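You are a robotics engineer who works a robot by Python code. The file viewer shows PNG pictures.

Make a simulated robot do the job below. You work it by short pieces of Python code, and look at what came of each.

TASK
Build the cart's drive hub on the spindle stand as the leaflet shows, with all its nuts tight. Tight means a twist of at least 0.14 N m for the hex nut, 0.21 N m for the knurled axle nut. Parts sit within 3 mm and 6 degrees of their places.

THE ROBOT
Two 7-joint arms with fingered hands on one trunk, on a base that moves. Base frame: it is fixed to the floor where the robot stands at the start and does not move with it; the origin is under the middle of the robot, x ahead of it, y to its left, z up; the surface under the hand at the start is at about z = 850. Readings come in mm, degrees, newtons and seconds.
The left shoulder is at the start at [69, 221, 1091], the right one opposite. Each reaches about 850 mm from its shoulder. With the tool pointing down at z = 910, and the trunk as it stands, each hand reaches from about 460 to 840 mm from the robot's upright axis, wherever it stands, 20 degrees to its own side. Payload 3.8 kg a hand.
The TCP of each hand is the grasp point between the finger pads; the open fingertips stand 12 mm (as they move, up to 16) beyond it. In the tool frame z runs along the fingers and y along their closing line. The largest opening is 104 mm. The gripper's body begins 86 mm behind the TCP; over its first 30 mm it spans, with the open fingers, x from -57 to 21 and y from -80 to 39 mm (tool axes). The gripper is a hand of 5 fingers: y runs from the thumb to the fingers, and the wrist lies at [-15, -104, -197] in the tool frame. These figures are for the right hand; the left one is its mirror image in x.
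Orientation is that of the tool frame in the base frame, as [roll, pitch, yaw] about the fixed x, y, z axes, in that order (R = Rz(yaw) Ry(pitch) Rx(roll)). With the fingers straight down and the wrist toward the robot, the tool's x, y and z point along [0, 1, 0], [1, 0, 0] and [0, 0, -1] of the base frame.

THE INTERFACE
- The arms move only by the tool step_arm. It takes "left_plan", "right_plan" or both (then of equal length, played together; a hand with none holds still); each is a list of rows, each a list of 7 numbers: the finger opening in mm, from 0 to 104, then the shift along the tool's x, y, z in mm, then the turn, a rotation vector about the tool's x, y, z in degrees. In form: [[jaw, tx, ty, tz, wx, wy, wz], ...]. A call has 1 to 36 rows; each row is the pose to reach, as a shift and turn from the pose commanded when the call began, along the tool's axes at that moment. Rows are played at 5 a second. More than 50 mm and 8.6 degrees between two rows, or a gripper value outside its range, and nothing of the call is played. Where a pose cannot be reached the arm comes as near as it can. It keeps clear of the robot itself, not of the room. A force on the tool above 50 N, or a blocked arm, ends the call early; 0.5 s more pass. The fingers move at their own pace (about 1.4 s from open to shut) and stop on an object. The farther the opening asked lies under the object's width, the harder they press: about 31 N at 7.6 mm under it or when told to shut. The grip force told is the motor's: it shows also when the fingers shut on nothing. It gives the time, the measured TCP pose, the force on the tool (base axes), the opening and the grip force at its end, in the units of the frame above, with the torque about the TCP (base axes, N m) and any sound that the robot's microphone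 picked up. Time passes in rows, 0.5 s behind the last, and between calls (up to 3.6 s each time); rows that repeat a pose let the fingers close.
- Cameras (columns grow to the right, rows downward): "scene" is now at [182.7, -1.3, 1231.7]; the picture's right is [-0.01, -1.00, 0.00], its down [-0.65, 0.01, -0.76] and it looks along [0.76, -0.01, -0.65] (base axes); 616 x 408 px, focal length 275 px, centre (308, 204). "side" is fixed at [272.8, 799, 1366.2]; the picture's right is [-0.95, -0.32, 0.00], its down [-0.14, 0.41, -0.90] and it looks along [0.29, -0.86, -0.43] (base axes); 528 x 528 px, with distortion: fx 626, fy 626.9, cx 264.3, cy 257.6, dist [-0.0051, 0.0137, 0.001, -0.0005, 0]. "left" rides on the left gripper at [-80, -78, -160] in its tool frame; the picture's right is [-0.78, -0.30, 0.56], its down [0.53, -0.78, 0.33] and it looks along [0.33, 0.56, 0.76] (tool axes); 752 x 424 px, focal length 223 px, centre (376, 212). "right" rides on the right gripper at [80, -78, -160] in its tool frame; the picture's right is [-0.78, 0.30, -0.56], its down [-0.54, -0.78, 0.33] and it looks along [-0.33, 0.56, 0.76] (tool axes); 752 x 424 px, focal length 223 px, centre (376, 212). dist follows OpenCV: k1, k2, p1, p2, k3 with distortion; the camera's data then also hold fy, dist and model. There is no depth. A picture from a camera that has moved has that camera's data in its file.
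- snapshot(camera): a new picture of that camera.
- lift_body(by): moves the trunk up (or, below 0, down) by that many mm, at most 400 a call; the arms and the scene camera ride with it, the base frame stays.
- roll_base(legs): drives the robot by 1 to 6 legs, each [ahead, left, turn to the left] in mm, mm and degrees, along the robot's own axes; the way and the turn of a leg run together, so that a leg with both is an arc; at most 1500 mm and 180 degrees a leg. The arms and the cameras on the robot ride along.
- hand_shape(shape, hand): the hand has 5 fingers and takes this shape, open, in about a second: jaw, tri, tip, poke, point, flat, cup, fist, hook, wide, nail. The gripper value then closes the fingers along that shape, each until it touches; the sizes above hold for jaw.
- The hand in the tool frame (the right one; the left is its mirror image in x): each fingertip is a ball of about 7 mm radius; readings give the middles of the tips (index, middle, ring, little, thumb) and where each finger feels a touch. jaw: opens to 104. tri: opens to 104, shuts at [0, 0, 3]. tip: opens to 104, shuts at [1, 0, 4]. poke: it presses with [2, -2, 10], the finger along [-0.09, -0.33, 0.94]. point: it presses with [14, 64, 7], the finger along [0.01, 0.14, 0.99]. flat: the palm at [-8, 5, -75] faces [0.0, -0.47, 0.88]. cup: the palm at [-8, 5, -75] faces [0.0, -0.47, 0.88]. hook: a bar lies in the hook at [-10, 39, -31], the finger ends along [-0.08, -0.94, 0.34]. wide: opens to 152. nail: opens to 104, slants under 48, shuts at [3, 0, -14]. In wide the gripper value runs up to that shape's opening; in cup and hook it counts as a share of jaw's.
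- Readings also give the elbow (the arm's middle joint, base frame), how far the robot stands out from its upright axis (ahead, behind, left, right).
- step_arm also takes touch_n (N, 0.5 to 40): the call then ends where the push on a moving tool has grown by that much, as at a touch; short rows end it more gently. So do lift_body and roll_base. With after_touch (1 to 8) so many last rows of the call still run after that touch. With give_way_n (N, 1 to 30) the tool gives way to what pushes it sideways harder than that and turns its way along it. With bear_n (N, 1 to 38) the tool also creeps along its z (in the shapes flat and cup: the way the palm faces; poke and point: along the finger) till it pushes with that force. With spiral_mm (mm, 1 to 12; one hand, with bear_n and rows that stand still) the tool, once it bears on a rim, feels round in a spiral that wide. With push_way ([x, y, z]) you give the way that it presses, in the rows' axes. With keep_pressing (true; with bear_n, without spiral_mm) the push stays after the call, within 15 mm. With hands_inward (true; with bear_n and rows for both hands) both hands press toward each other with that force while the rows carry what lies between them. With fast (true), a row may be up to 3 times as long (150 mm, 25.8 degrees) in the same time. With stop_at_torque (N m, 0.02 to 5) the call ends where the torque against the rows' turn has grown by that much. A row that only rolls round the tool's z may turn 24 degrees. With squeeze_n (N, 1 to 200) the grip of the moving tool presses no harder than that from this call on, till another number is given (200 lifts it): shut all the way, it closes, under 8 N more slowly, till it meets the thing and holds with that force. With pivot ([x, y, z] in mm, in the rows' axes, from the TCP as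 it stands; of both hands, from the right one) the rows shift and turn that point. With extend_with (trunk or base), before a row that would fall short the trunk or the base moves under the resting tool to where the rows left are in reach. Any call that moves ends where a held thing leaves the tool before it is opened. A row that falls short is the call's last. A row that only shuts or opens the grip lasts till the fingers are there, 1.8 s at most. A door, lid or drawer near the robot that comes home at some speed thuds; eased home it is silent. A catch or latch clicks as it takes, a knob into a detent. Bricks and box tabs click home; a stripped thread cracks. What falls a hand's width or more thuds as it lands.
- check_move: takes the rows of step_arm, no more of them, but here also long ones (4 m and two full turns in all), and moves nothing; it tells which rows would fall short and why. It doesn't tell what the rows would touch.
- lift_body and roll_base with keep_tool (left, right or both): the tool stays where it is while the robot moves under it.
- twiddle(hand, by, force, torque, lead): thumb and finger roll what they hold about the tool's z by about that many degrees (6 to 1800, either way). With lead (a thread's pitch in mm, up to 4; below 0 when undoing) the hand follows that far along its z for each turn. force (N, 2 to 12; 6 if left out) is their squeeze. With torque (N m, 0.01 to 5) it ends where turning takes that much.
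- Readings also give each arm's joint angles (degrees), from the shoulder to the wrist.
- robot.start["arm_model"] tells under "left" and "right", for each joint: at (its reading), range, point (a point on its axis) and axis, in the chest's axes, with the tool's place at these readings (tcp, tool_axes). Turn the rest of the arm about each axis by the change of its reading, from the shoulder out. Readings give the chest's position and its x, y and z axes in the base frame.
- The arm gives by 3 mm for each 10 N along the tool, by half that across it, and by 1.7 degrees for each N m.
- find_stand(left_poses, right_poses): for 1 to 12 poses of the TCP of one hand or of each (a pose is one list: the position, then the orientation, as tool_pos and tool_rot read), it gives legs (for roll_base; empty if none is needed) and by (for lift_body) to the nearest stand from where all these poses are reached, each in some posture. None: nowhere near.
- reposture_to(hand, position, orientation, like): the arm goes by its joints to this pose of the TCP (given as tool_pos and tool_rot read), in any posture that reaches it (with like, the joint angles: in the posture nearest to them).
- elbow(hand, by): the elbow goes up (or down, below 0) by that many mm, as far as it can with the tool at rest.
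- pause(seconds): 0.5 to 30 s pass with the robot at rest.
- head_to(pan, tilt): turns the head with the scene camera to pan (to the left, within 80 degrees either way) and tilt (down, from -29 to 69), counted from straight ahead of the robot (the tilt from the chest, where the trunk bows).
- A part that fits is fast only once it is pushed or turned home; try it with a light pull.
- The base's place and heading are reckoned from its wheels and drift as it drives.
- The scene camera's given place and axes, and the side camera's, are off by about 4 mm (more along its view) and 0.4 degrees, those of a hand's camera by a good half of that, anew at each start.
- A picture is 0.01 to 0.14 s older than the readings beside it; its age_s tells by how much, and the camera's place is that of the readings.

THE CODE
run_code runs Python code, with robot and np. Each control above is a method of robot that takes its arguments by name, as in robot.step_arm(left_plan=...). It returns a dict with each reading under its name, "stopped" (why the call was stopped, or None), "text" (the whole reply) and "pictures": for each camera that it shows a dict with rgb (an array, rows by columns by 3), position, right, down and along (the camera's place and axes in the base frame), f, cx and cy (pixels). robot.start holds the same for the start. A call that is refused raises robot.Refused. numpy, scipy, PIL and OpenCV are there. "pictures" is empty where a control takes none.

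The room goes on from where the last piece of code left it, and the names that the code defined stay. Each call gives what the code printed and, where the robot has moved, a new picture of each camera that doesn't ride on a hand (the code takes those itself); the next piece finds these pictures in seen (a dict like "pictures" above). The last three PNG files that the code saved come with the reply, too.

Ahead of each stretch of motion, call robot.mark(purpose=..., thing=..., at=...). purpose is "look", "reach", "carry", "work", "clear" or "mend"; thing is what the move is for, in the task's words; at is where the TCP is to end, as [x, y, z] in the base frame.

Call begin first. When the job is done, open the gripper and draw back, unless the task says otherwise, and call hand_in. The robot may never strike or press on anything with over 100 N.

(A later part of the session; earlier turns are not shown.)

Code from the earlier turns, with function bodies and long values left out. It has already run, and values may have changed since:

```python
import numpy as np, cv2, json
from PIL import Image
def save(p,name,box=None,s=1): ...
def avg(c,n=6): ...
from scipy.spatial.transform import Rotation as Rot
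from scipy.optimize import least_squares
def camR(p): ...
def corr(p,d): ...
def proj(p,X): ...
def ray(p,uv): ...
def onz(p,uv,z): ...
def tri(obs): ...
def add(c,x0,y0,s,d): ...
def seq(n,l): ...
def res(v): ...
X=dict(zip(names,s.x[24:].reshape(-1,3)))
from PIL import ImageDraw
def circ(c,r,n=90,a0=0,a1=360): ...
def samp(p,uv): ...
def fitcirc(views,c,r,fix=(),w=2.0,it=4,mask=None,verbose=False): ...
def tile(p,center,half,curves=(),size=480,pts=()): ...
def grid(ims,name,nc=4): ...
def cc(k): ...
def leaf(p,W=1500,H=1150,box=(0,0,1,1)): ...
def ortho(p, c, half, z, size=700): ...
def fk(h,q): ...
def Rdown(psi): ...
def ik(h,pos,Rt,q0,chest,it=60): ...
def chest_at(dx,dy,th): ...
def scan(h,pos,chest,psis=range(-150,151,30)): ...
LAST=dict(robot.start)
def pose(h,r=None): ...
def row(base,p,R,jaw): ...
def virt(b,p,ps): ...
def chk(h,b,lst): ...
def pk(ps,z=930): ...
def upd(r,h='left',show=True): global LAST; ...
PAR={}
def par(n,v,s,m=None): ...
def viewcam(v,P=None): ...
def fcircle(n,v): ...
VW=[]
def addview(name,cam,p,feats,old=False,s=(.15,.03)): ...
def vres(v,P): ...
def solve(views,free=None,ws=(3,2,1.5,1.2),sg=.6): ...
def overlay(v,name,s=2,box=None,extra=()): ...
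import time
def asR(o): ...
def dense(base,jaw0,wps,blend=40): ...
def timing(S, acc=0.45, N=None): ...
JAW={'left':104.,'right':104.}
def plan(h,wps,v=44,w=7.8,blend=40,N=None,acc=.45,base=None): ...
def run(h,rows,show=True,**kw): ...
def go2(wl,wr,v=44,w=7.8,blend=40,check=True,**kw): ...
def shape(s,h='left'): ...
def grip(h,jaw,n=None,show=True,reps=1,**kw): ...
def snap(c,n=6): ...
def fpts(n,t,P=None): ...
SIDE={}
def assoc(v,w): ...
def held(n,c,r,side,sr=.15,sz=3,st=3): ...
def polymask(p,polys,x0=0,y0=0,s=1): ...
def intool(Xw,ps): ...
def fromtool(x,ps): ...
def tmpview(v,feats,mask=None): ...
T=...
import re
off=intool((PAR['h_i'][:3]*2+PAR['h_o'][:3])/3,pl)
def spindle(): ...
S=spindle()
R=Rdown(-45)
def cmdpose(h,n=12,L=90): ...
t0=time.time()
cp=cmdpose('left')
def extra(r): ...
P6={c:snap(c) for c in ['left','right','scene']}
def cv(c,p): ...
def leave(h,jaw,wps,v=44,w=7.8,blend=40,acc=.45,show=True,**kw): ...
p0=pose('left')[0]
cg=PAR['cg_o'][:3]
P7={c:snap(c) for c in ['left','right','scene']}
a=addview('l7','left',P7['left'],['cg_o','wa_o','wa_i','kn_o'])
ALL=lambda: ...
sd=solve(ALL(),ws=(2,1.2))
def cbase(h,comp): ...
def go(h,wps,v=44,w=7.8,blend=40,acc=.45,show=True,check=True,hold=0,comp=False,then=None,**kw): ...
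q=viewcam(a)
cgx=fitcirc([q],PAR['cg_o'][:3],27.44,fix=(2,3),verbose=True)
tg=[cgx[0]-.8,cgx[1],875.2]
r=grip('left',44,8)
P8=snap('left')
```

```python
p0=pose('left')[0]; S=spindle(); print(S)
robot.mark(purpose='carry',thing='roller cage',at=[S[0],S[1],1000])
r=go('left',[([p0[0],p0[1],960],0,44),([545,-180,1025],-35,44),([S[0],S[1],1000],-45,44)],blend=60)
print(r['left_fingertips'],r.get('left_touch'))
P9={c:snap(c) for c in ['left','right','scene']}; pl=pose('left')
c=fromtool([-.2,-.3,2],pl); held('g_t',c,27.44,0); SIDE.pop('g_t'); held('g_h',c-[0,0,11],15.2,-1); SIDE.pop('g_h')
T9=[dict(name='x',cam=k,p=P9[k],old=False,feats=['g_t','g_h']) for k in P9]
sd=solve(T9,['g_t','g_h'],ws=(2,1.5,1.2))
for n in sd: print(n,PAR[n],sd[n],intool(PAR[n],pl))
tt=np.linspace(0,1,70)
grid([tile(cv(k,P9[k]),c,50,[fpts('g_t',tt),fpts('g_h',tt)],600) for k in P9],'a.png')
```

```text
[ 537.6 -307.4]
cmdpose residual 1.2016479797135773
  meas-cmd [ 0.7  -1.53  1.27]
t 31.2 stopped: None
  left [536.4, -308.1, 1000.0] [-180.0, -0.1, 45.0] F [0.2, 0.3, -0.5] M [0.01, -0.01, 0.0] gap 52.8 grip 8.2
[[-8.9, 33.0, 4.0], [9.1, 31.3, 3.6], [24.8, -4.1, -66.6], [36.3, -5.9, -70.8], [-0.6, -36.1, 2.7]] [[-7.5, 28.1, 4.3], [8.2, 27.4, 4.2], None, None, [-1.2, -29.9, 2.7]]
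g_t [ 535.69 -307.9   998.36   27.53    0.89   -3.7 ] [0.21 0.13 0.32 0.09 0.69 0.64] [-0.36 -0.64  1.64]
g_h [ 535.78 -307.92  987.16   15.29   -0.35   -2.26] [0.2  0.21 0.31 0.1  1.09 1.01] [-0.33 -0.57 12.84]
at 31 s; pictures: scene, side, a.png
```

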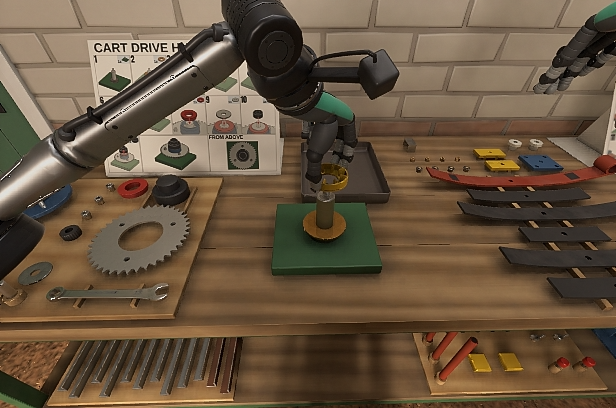

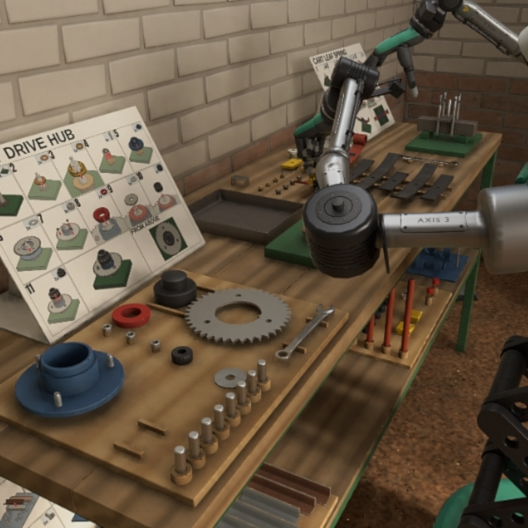

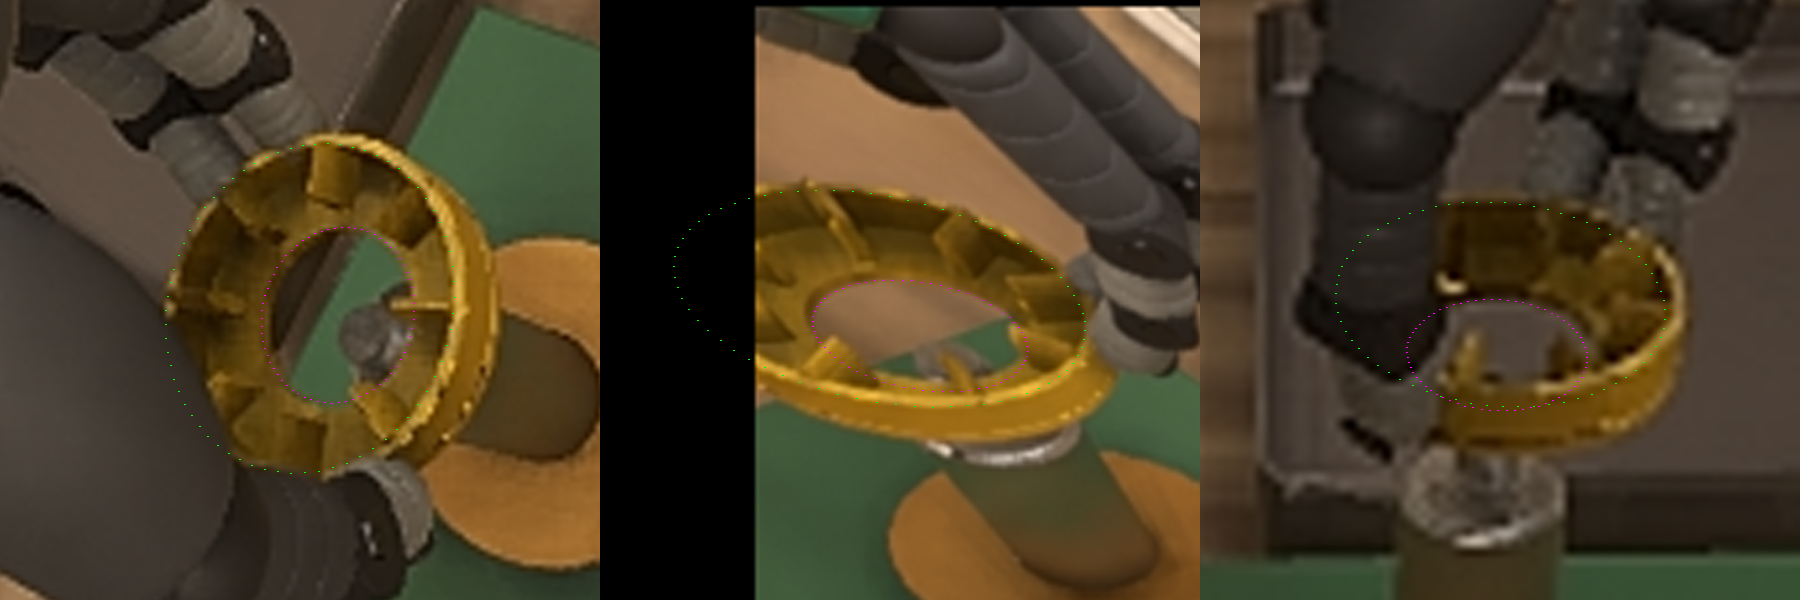

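```python
tg=[538.55,-308.05]
robot.mark(purpose='carry',thing='roller cage onto the spindle',at=[tg[0],tg[1],908])
r=go('left',[([tg[0],tg[1],985],-45,44),([tg[0],tg[1],905],-45,44)],v=5,blend=4,touch_n=5)
print(r['left_fingertips'],r.get('left_touch'))
P10={c:snap(c) for c in ['left','right','scene']}; pl=pose('left')
grid([tile(cv(k,P10[k]),[*S,915],60,[circ(fromtool([-.35,-.6,1.7],pl),27.5),circ([*S,893.5],37.8)],600) for k in P10],'a.png')
```

```text
meas-cmd [-1.5  -0.59 -0.53]
t 35.9 stopped: None
  left [538.5, -306.6, 907.4] [179.7, 0.0, 45.1] F [0.1, 2.1, 4.5] M [-0.01, 0.0, -0.04] gap 51.6 grip 7.9
[[-10.0, 32.0, 3.4], [7.3, 32.0, 4.4], [24.8, -4.1, -66.6], [36.3, -5.9, -70.8], [-0.6, -36.1, 2.7]] [[-7.6, 25.8, 4.3], [6.9, 27.0, 3.6], None, None, [-1.7, -30.9, 2.7]]
at 36 s; pictures: scene, side, a.png
```

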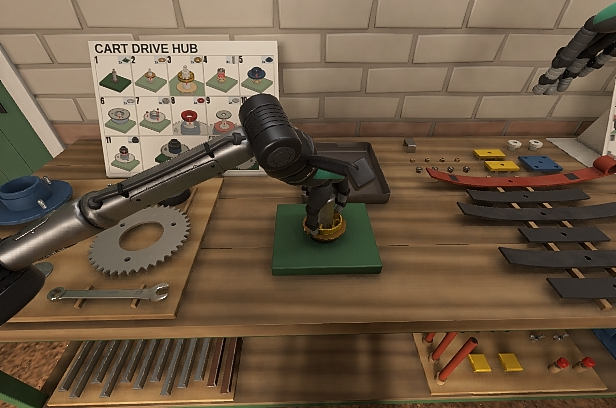

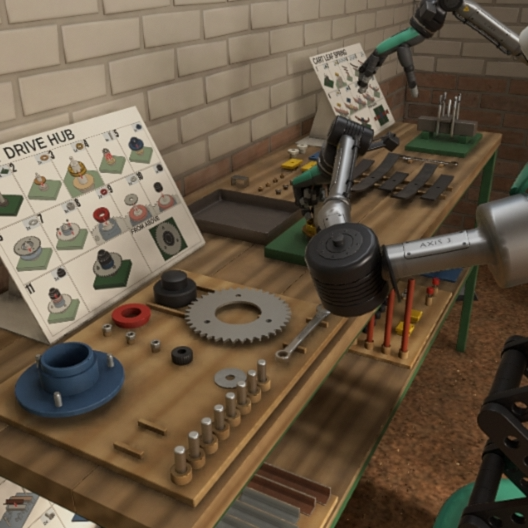

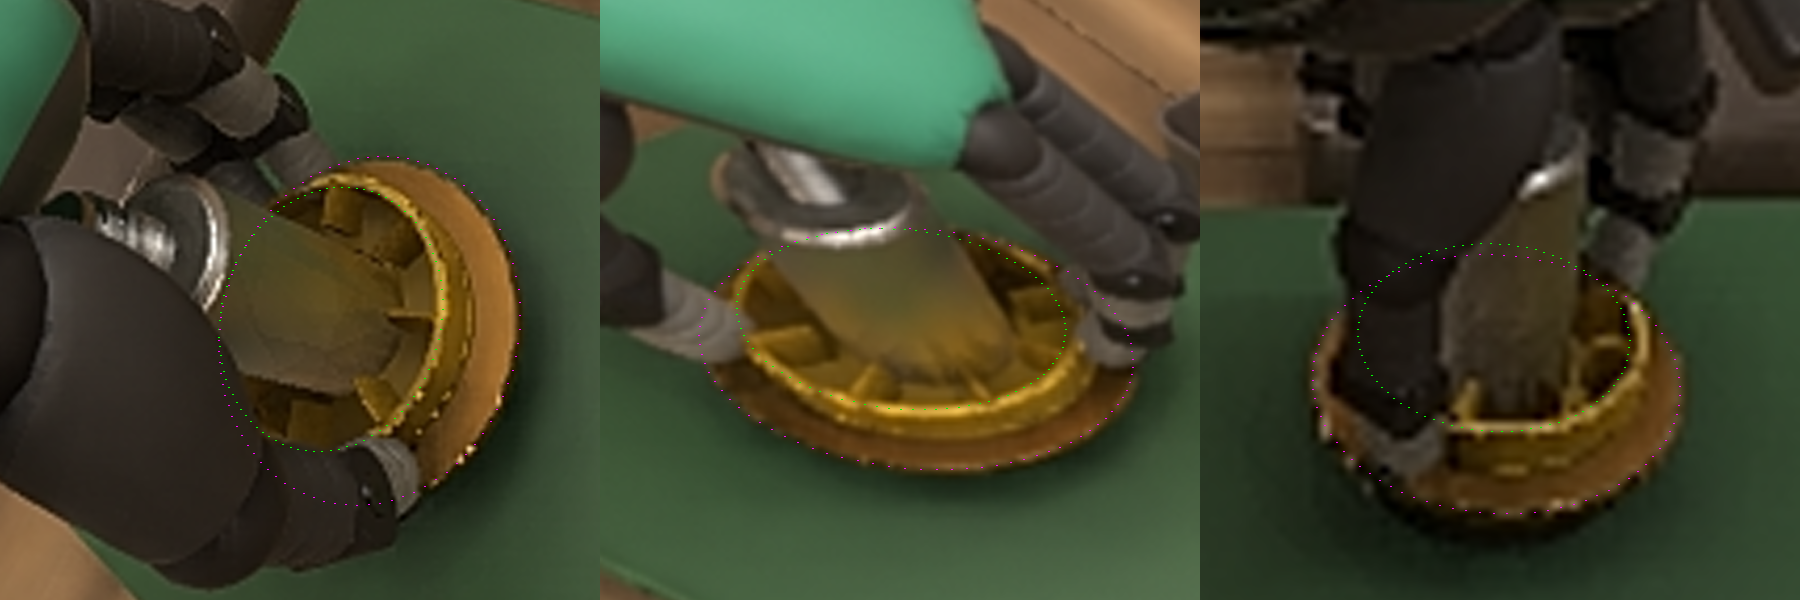

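```python
addview('l8','left',P8,['wa_o','wa_i','kn_o'])
sd=solve(ALL(),ws=(1.5,1.2))
VD={v['name']:v for v in VW}
qs=[viewcam(VD[n]) for n in ['l2','l3','l7','l8']]
o=np.array([*(PAR['wa_o'][:2]-X['wa'][:2]),-2.5]); print(o)
RO={}
for i in range(1,9):
    c=X[f'r{i}']+o; c[2]=900.5
    RO[i]=fitcirc(qs,c,5.2,w=1.8,verbose=True)
grid([tile(q,RO[i][:3]-[0,0,8],20,[circ(RO[i][:3],RO[i][3],40),circ([*RO[i][:2],874],6,40),circ([*RO[i][:2],874],11.2,60)],400) for i in (2,5,8) for q in qs],'a.png')
```

```text
[ 0.19  2.   -2.5 ]
[526.94 345.98 901.47   5.68] 343 0.4507027790413974
[522.87 320.82 901.27   5.67] 339 0.469303214308945
[518.67 295.01 901.75   5.48] 312 0.3816698821906068
[513.91 269.22 903.09   4.92] 304 0.3239016423279361
[510.02 243.6  903.12   4.79] 325 0.30224484805720175
[505.86 218.31 902.37   4.71] 310 0.3189320378015971
[501.29 192.78 900.57   4.86] 319 0.3151808984246917
[496.94 167.03 900.2    4.82] 247 0.322755899617484
at 36 s; pictures: a.png
```

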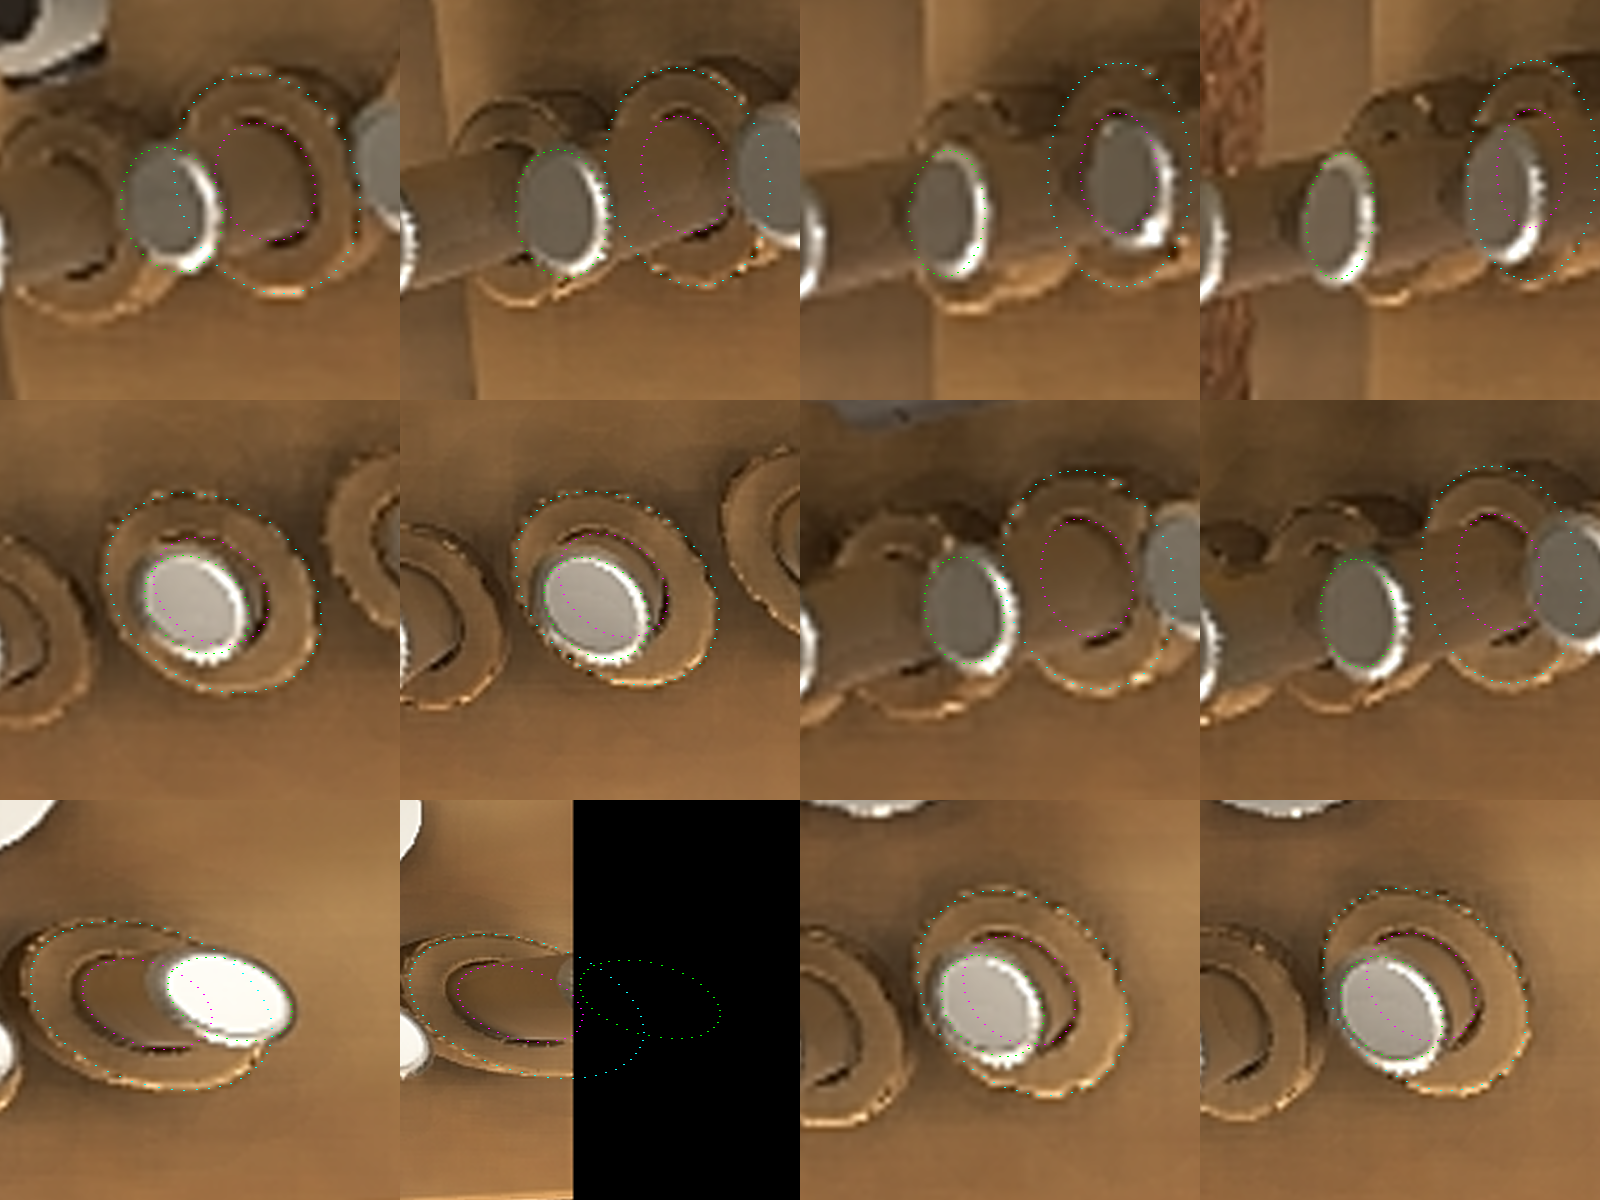

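```python
A=np.array([RO[i][:2] for i in range(1,9)]); co=np.polyfit(np.arange(1,9),A,1); RP={i:co[0]*i+co[1] for i in range(1,9)}; print(RP)
p0=pose('left')[0]
robot.mark(purpose='clear',thing='roller cage, on to the first roller',at=[*RP[8],935])
r=leave('left',70,[([p0[0],p0[1],1020],-45,70,25),([520,-150,1015],-35,70,80),([*RP[8],985],-9.4,70,40),([*RP[8],935],-9.4,70)])
robot.mark(purpose='reach',thing='roller 1',at=[*RP[8],902])
r=shape('tip')
P11={c:snap(c) for c in ['left','right','scene','side']}; pl=pose('left')
grid([tile(cv(k,P11[k]),[*S,915],55,[circ([*S,905.6],27.5),circ([*S,893.5],37.8)],700) for k in ['right','scene']],'a.png')
grid([tile(cv(k,P11[k]),fromtool([0,0,-40],pl),90,[],800,pts=[fromtool(t,pl) for t in r['left_fingertips']]) for k in ['left','side']],'b.png')
```

```text
{1: array([527.07, 346.12]), 2: array([522.78, 320.54]), 3: array([518.49, 294.96]), 4: array([514.21, 269.38]), 5: array([509.92, 243.8 ]), 6: array([505.63, 218.22]), 7: array([501.34, 192.65]), 8: array([497.05, 167.07])}
t 41.5 stopped: None
  left [494.6, 168.3, 932.1] [-179.9, -0.1, 80.4] F [-0.2, -0.3, -1.0] M [0.02, 0.0, -0.01] gap 71.3 grip 0.0
t 42.4 stopped: None
  left [494.9, 168.0, 932.0] [180.0, -0.1, 80.4] F [0.5, -0.2, 0.2] M [0.0, 0.01, -0.01] gap 98.6 grip 0.0
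[[0.4, 57.7, 2.2], [9.1, -3.7, -45.5], [24.8, -7.5, -56.9], [36.2, -8.2, -62.3], [0.5, -59.8, 1.2]]
at 42 s; pictures: scene, side, a.png, b.png
```

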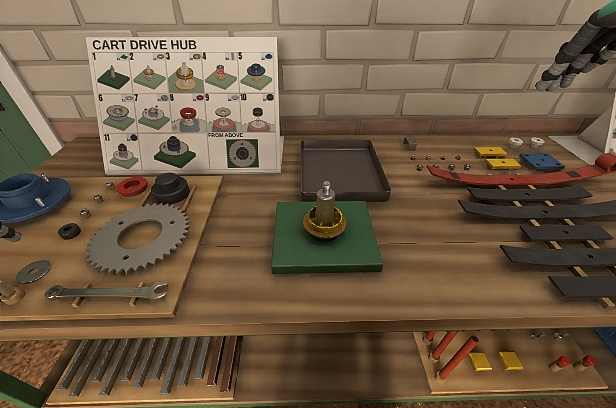

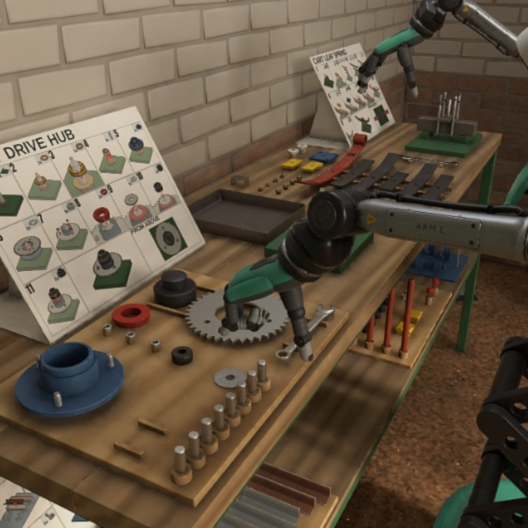

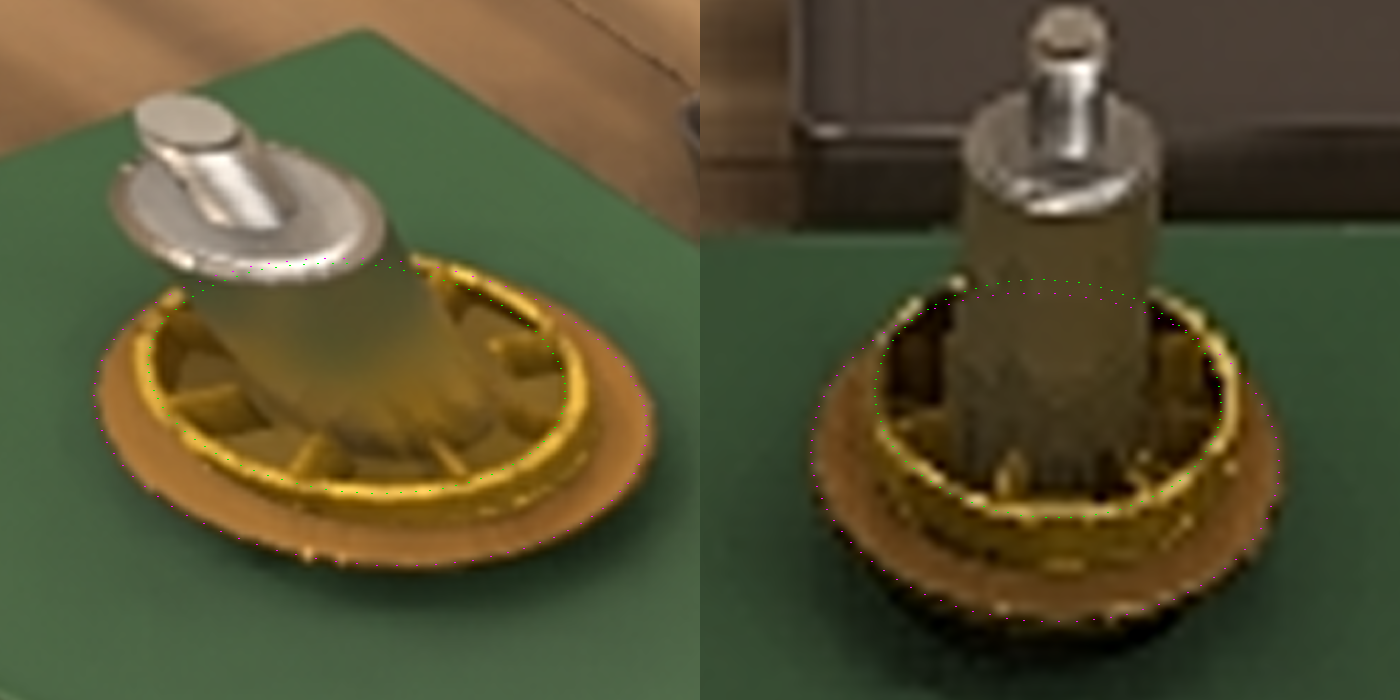

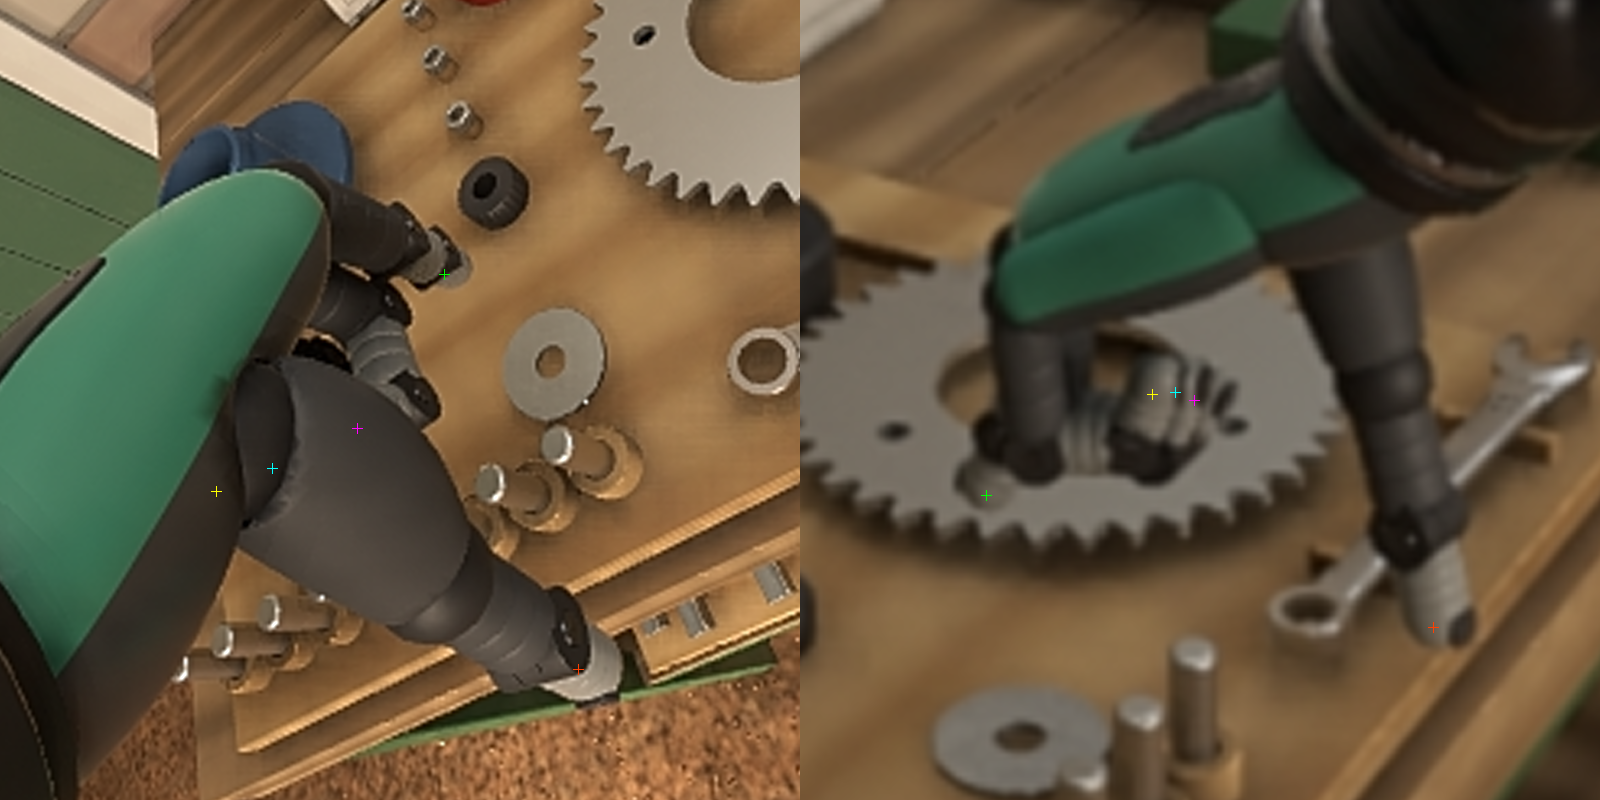

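```python
def shift_from(p,cam,feats,ws=(2.5,1.5,1.2)):
    # how far the known features seem shifted in this picture (xy), with z kept
    v=dict(name='tmp',cam=cam,p=p,old=False,feats=feats); keep={n:PAR[n].copy() for n in feats}; d=np.zeros(2)
    for w in ws:
        assoc(v,w)
        def f(x):
            for n in feats: PAR[n][:2]=keep[n][:2]+x
            return vres(v,PAR)
        s=least_squares(f,d,loss='cauchy',f_scale=.3); d=s.x; f(d)
    for n in feats: PAR[n][:]=keep[n]
    return d
print(shift_from(P11['left'],'left',['wa_o','wa_i']),shift_from(P11['left'],'left',['kn_o']),shift_from(P11['right'],'right',['plate','bw_o']),shift_from(P11['scene'],'scene',['plate','bw_o']))
def polar(p,c,z,r0=12,r1=33,W=1440,H=210):
    a,rr=np.meshgrid(np.radians(np.linspace(-180,180,W,endpoint=False)),np.linspace(r1,r0,H))
    u=proj(p,np.stack([c[0]+rr*np.cos(a),c[1]+rr*np.sin(a),np.full_like(a,z)],-1)).astype(np.float32)-.5
    return cv2.remap(p['rgb'],u[...,0],u[...,1],cv2.INTER_CUBIC)
def polarplot(views,c,z,phi,name):
    ims=[]
    for p in views:
        im=Image.fromarray(polar(p,c,z)); dr=ImageDraw.Draw(im)
        for k in range(8):
            x=((phi+22.5+45*k+180)%360)*4; dr.line((x,0,x,25),fill='#00ff00'); dr.line((x,165,x,210),fill='#00ff00'); dr.text((x+3,0),'%.0f'%(x/4-180),fill='#00ff00')
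        ims.append(im)
    grid(ims,name,1)
polarplot([cv('right',P11['right']),cv('scene',P11['scene']),cv('left',P10['left'])],S,905.6,-9.4,'a.png')
base=cmdpose('left')
def slotpose(ang,z,rad=21.0): a=np.radians(ang); return np.array([S[0]+rad*np.cos(a),S[1]+rad*np.sin(a),z]),ang-90
for ang in (-54.4,125.6,170.6):
    lst=[(np.array([520,-100,1010]),(ang-90-9)/2),slotpose(ang,1010),slotpose(ang,933)]
    print(ang,robot.check_move(left_plan=[row(base,p,Rdown(ps),20) for p,ps in lst])['text'].split('\n')[0])
```

```text
[-0.49 -1.06] [-0.77 -1.26] [ 0.42 -0.01] [ 0.07 -0.26]
cmdpose residual 1.228601626266368
-54.4 every row is in reach
125.6 every row is in reach
170.6 every row is in reach
at 42 s; pictures: scene, side, a.png
```

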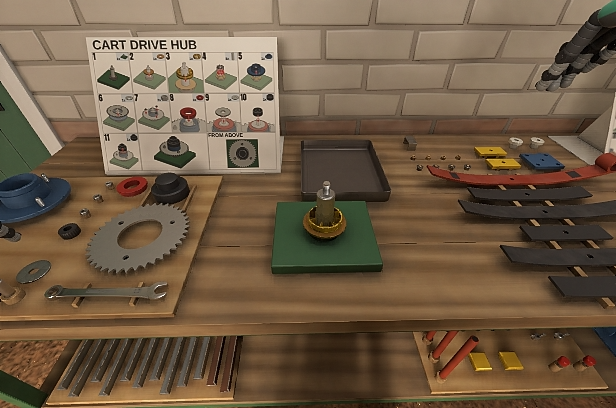

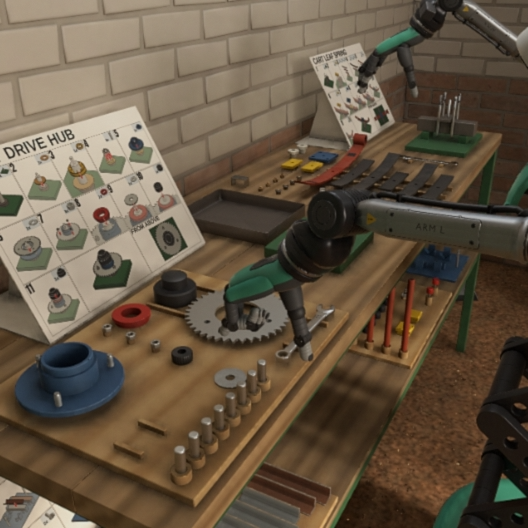

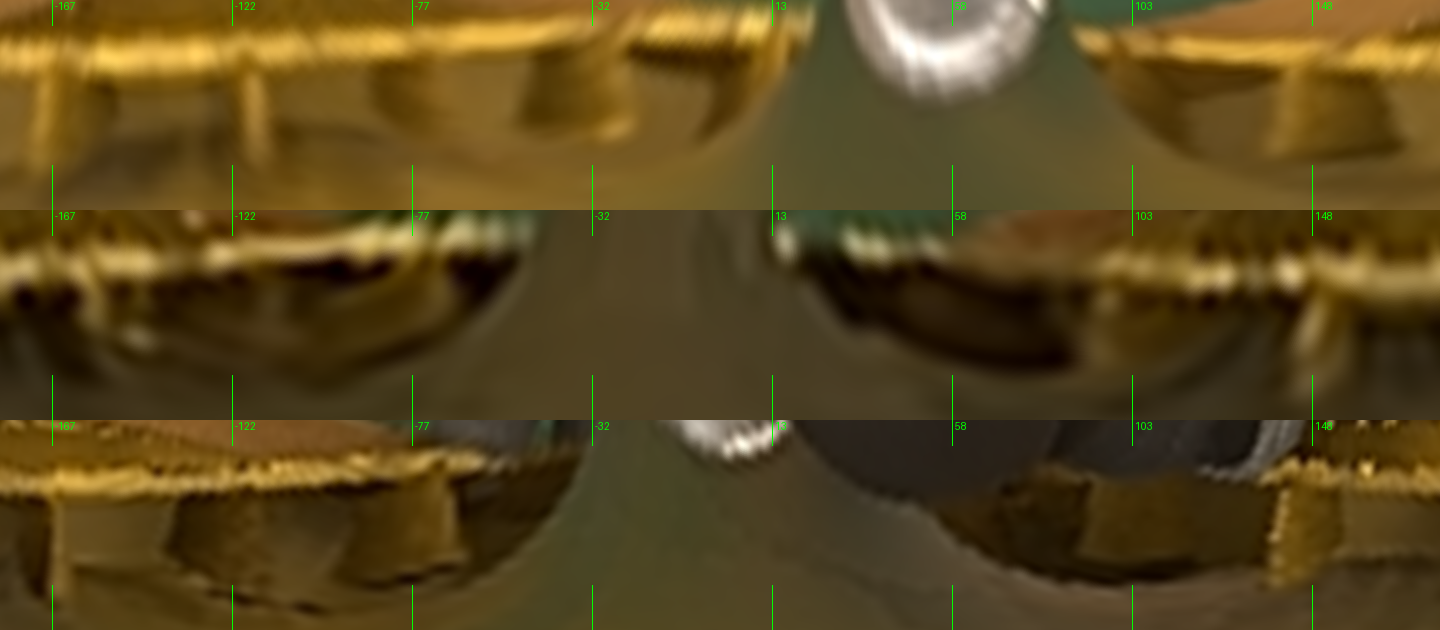

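```python
def fitridge(views,v0,w=2.0,it=4,fix=()):
    v=np.array(v0,float); free=[i for i in range(4) if i not in fix]
    def pts(v,a): return np.stack([v[0]+v[3]*np.cos(a),v[1]+v[3]*np.sin(a),np.full(len(a),v[2])],1)
    for t in range(it):
        obs=[]
        for p in views:
            a=np.radians(np.arange(0,360,3.)); u=proj(p,pts(v,a)); tg=proj(p,pts(v,a+.01))-u; n=np.stack([tg[:,1],-tg[:,0]],1); n/=np.linalg.norm(n,axis=1)[:,None]
            ts=np.arange(-w,w+.01,.1); Sx=u[:,None]+ts[None,:,None]*n[:,None]
            y=lambda c:(c[...,0]+c[...,1])/2-.5*c[...,2]
            c0=y(samp(p,Sx)); g=c0-np.maximum(y(samp(p,Sx+1.6*n[:,None])),y(samp(p,Sx-1.6*n[:,None])))
            k=g.argmax(1); ok=(k>0)&(k<len(ts)-1)&(g.max(1)>12)
            obs.append((p,a[ok],Sx[np.arange(len(a)),k][ok],n[ok]))
        def rs(x):
            vv=v.copy(); vv[free]=x
            return np.concatenate([((proj(p,pts(vv,a))-e)*n).sum(1) for p,a,e,n in obs])
        s=least_squares(rs,v[free],loss='cauchy',f_scale=.3); v[free]=s.x
    print(v,[len(o[1]) for o in obs],np.median(abs(s.fun))); return v
print('on board'); fitridge([viewcam(VD[n]) for n in ['l2','l3','l7','l0','sc0']],[*PAR['cg_o'][:3],28.5])
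vs=[cv('right',P11['right']),cv('scene',P11['scene']),cv('left',P10['left']),cv('right',P10['right'])]
g=fitridge(vs[:2],[*S,906,28.5]); g2=fitridge(vs[2:],[*S,906,28.5])
polarplot(vs,g,g[2],-7,'a.png')
polarplot([viewcam(VD[n]) for n in ['l2','l3','l7','l8']],PAR['cg_o'],875.3,-9.4,'b.png')
```

```text
on board
[582.57 223.94 874.13  28.59] [111, 99, 105, 93, 90] 0.19899626918302968
[ 538.68 -307.89  906.64   28.8 ] [104, 86] 0.10373315231434045
[ 539.79 -306.89  904.81   28.94] [63, 67] 0.199394484758587
at 42 s; pictures: a.png, b.png
```

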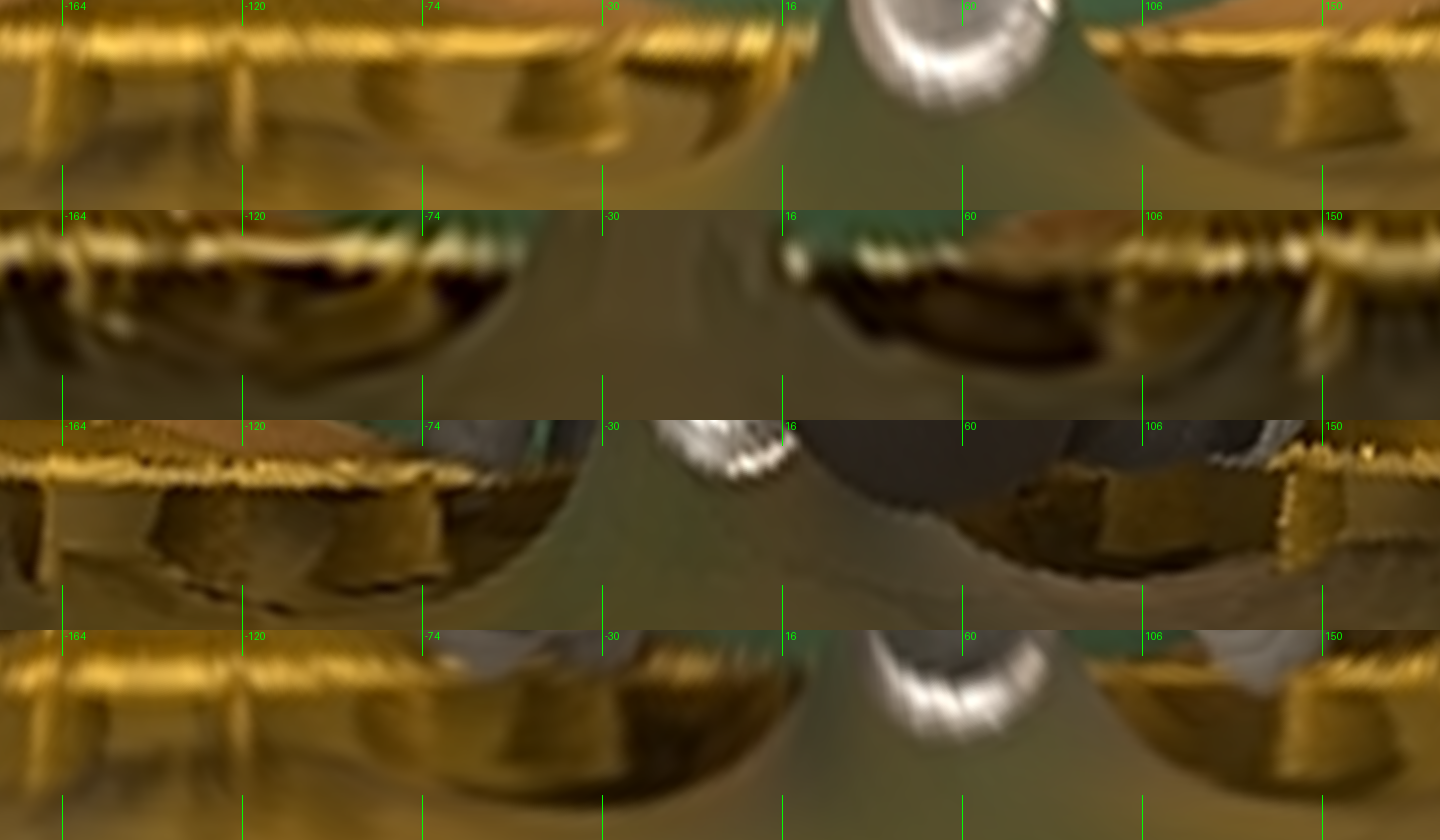

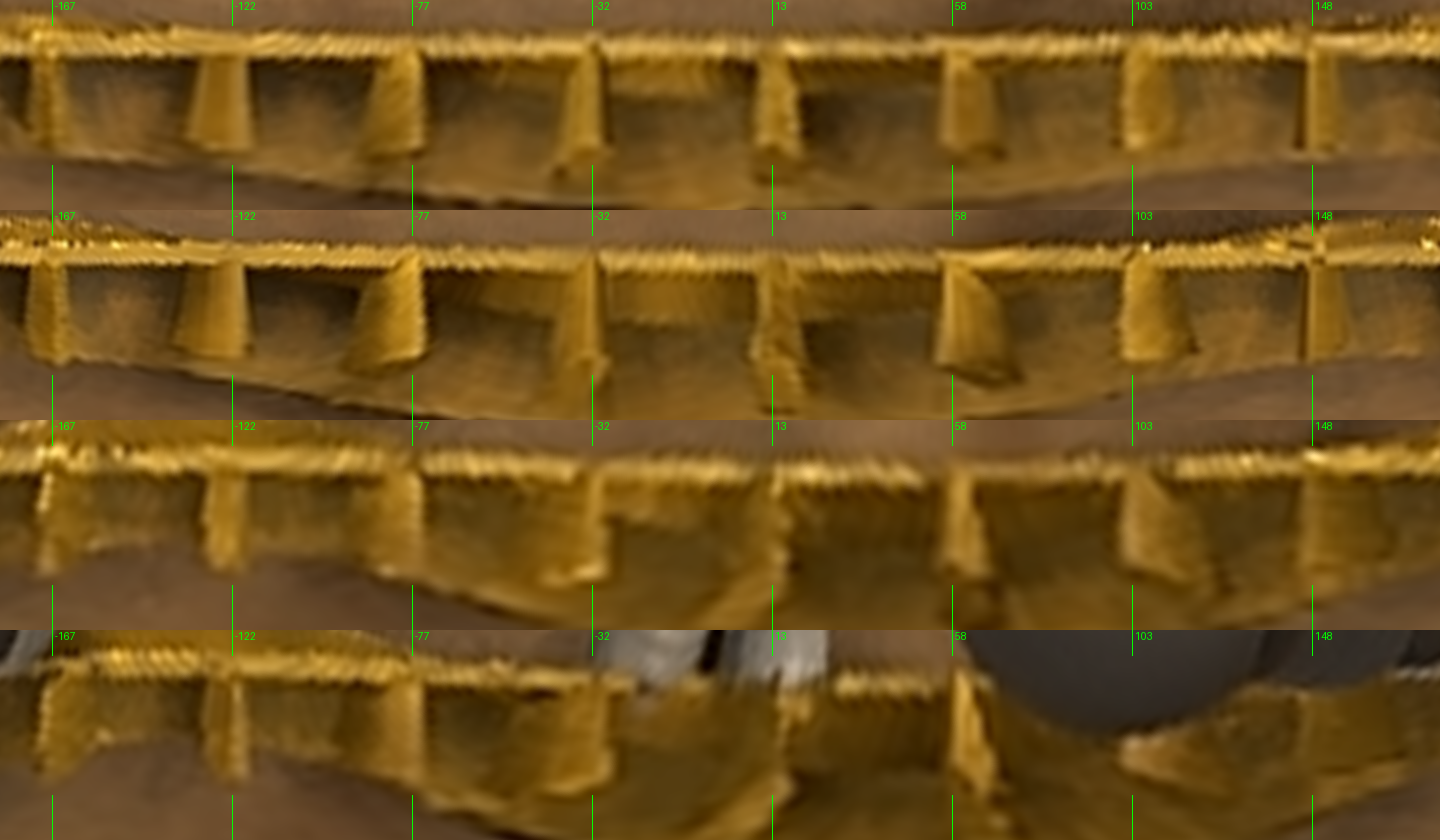

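```python
PHI=-8.3
q=cv('left',P11['left'])
for i in (8,7): print(i,RP[i],fitcirc([q],[*RP[i],901.3],5.3,fix=(2,),w=1.8))
def ydir(ps): a=np.radians(ps); return np.array([np.cos(a),np.sin(a),0])
def xdir(ps): return ydir(ps+90)
c=np.r_[RP[8]+[-.5,-1.0],900.6]+.6*xdir(-9.4)
robot.mark(purpose='reach',thing='roller 1',at=list(c))
r=go('left',[(c+[0,0,14],-9.4,34),(c,-9.4,28)],v=7,blend=8,comp=True,hold=1)
print(r['left_fingertips'],c)
P12=snap('left'); save(P12,'a.png',(330,190,470,330),7)
```

```text
8 [497.05 167.07] [495.98 165.84 901.3    5.56]
7 [501.34 192.65] [501.47 191.02 901.3    5.13]
cmdpose residual 1.228601626266368
  meas-cmd [-2.15  1.61 -2.81]
t 44.7 stopped: None
  left [498.9, 165.9, 900.1] [180.0, -0.1, 80.4] F [-0.2, 0.2, -0.5] M [0.01, 0.0, 0.0] gap 28.3 grip 0.0
[[0.1, 21.4, 4.3], [9.3, -4.4, -47.4], [24.8, -7.5, -56.9], [36.2, -8.2, -62.3], [-0.1, -21.6, 2.8]] [496.65 166.66 900.6 ]
at 45 s; pictures: scene, side, a.png
```

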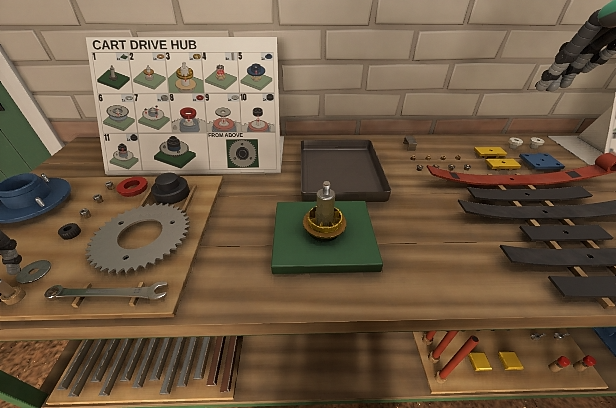

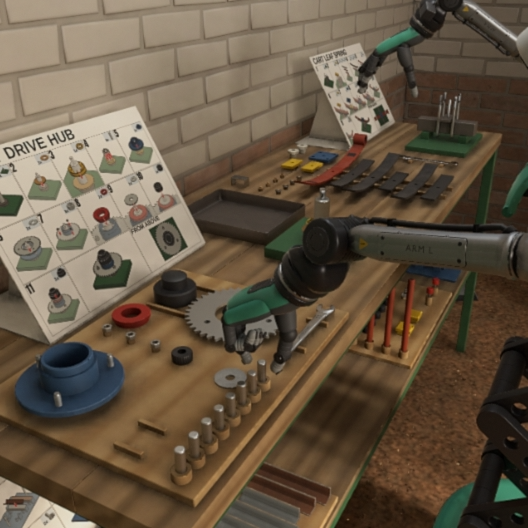

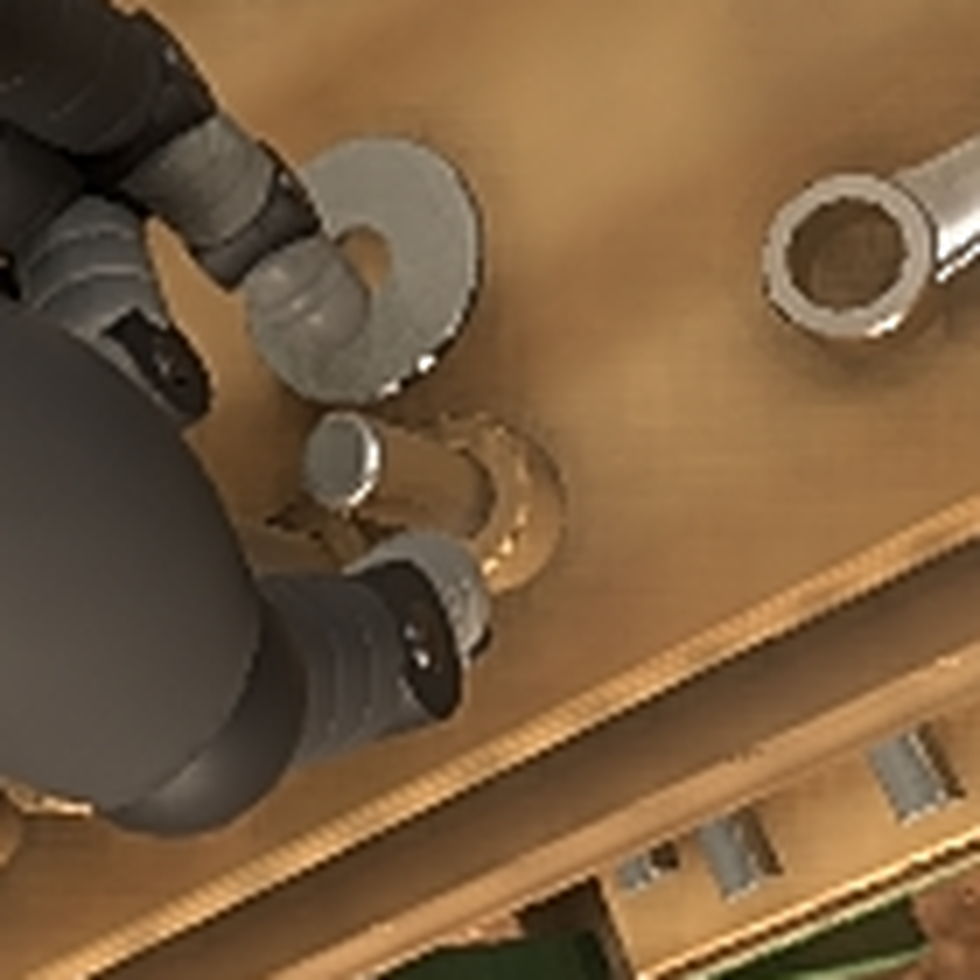

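```python
q=cv('left',P12); f=fitcirc([q],[*(RP[8]+[-.5,-1]),901.3],5.5,fix=(2,),w=1.8,verbose=True); pl=pose('left'); d=intool(f,pl); print(d,shift_from(P12,'left',['wa_o']))
dz=-1.2
r=run('left',[[24,d[0]+.3,d[1],dz,0,0,0],[20,d[0]+.3,d[1],dz,0,0,0],[0,d[0]+.3,d[1],dz,0,0,0]],squeeze_n=6)
print(r['left_fingertips'],r.get('left_touch'))
P13=snap('left'); save(P13,'a.png',(330,190,470,330),7)
```

```text
[497.1  167.85 901.3    5.83] 88 0.2651350274276715
[ 1.62 -2.1  -1.2 ] [0.16 0.48]
t 46.8 stopped: None
  left [495.2, 167.1, 901.5] [180.0, -0.1, 80.4] F [0.1, 0.2, 0.3] M [0.01, 0.0, 0.01] gap 5.2 grip 6.0
[[-1.2, 9.7, 4.5], [8.9, -3.7, -51.1], [24.2, -6.9, -59.9], [35.0, -7.9, -65.8], [-0.4, -11.5, 3.0]] [[-0.5, 4.8, 4.1], None, None, None, [0.8, -5.7, 3.2]]
at 47 s; pictures: scene, side, a.png
```

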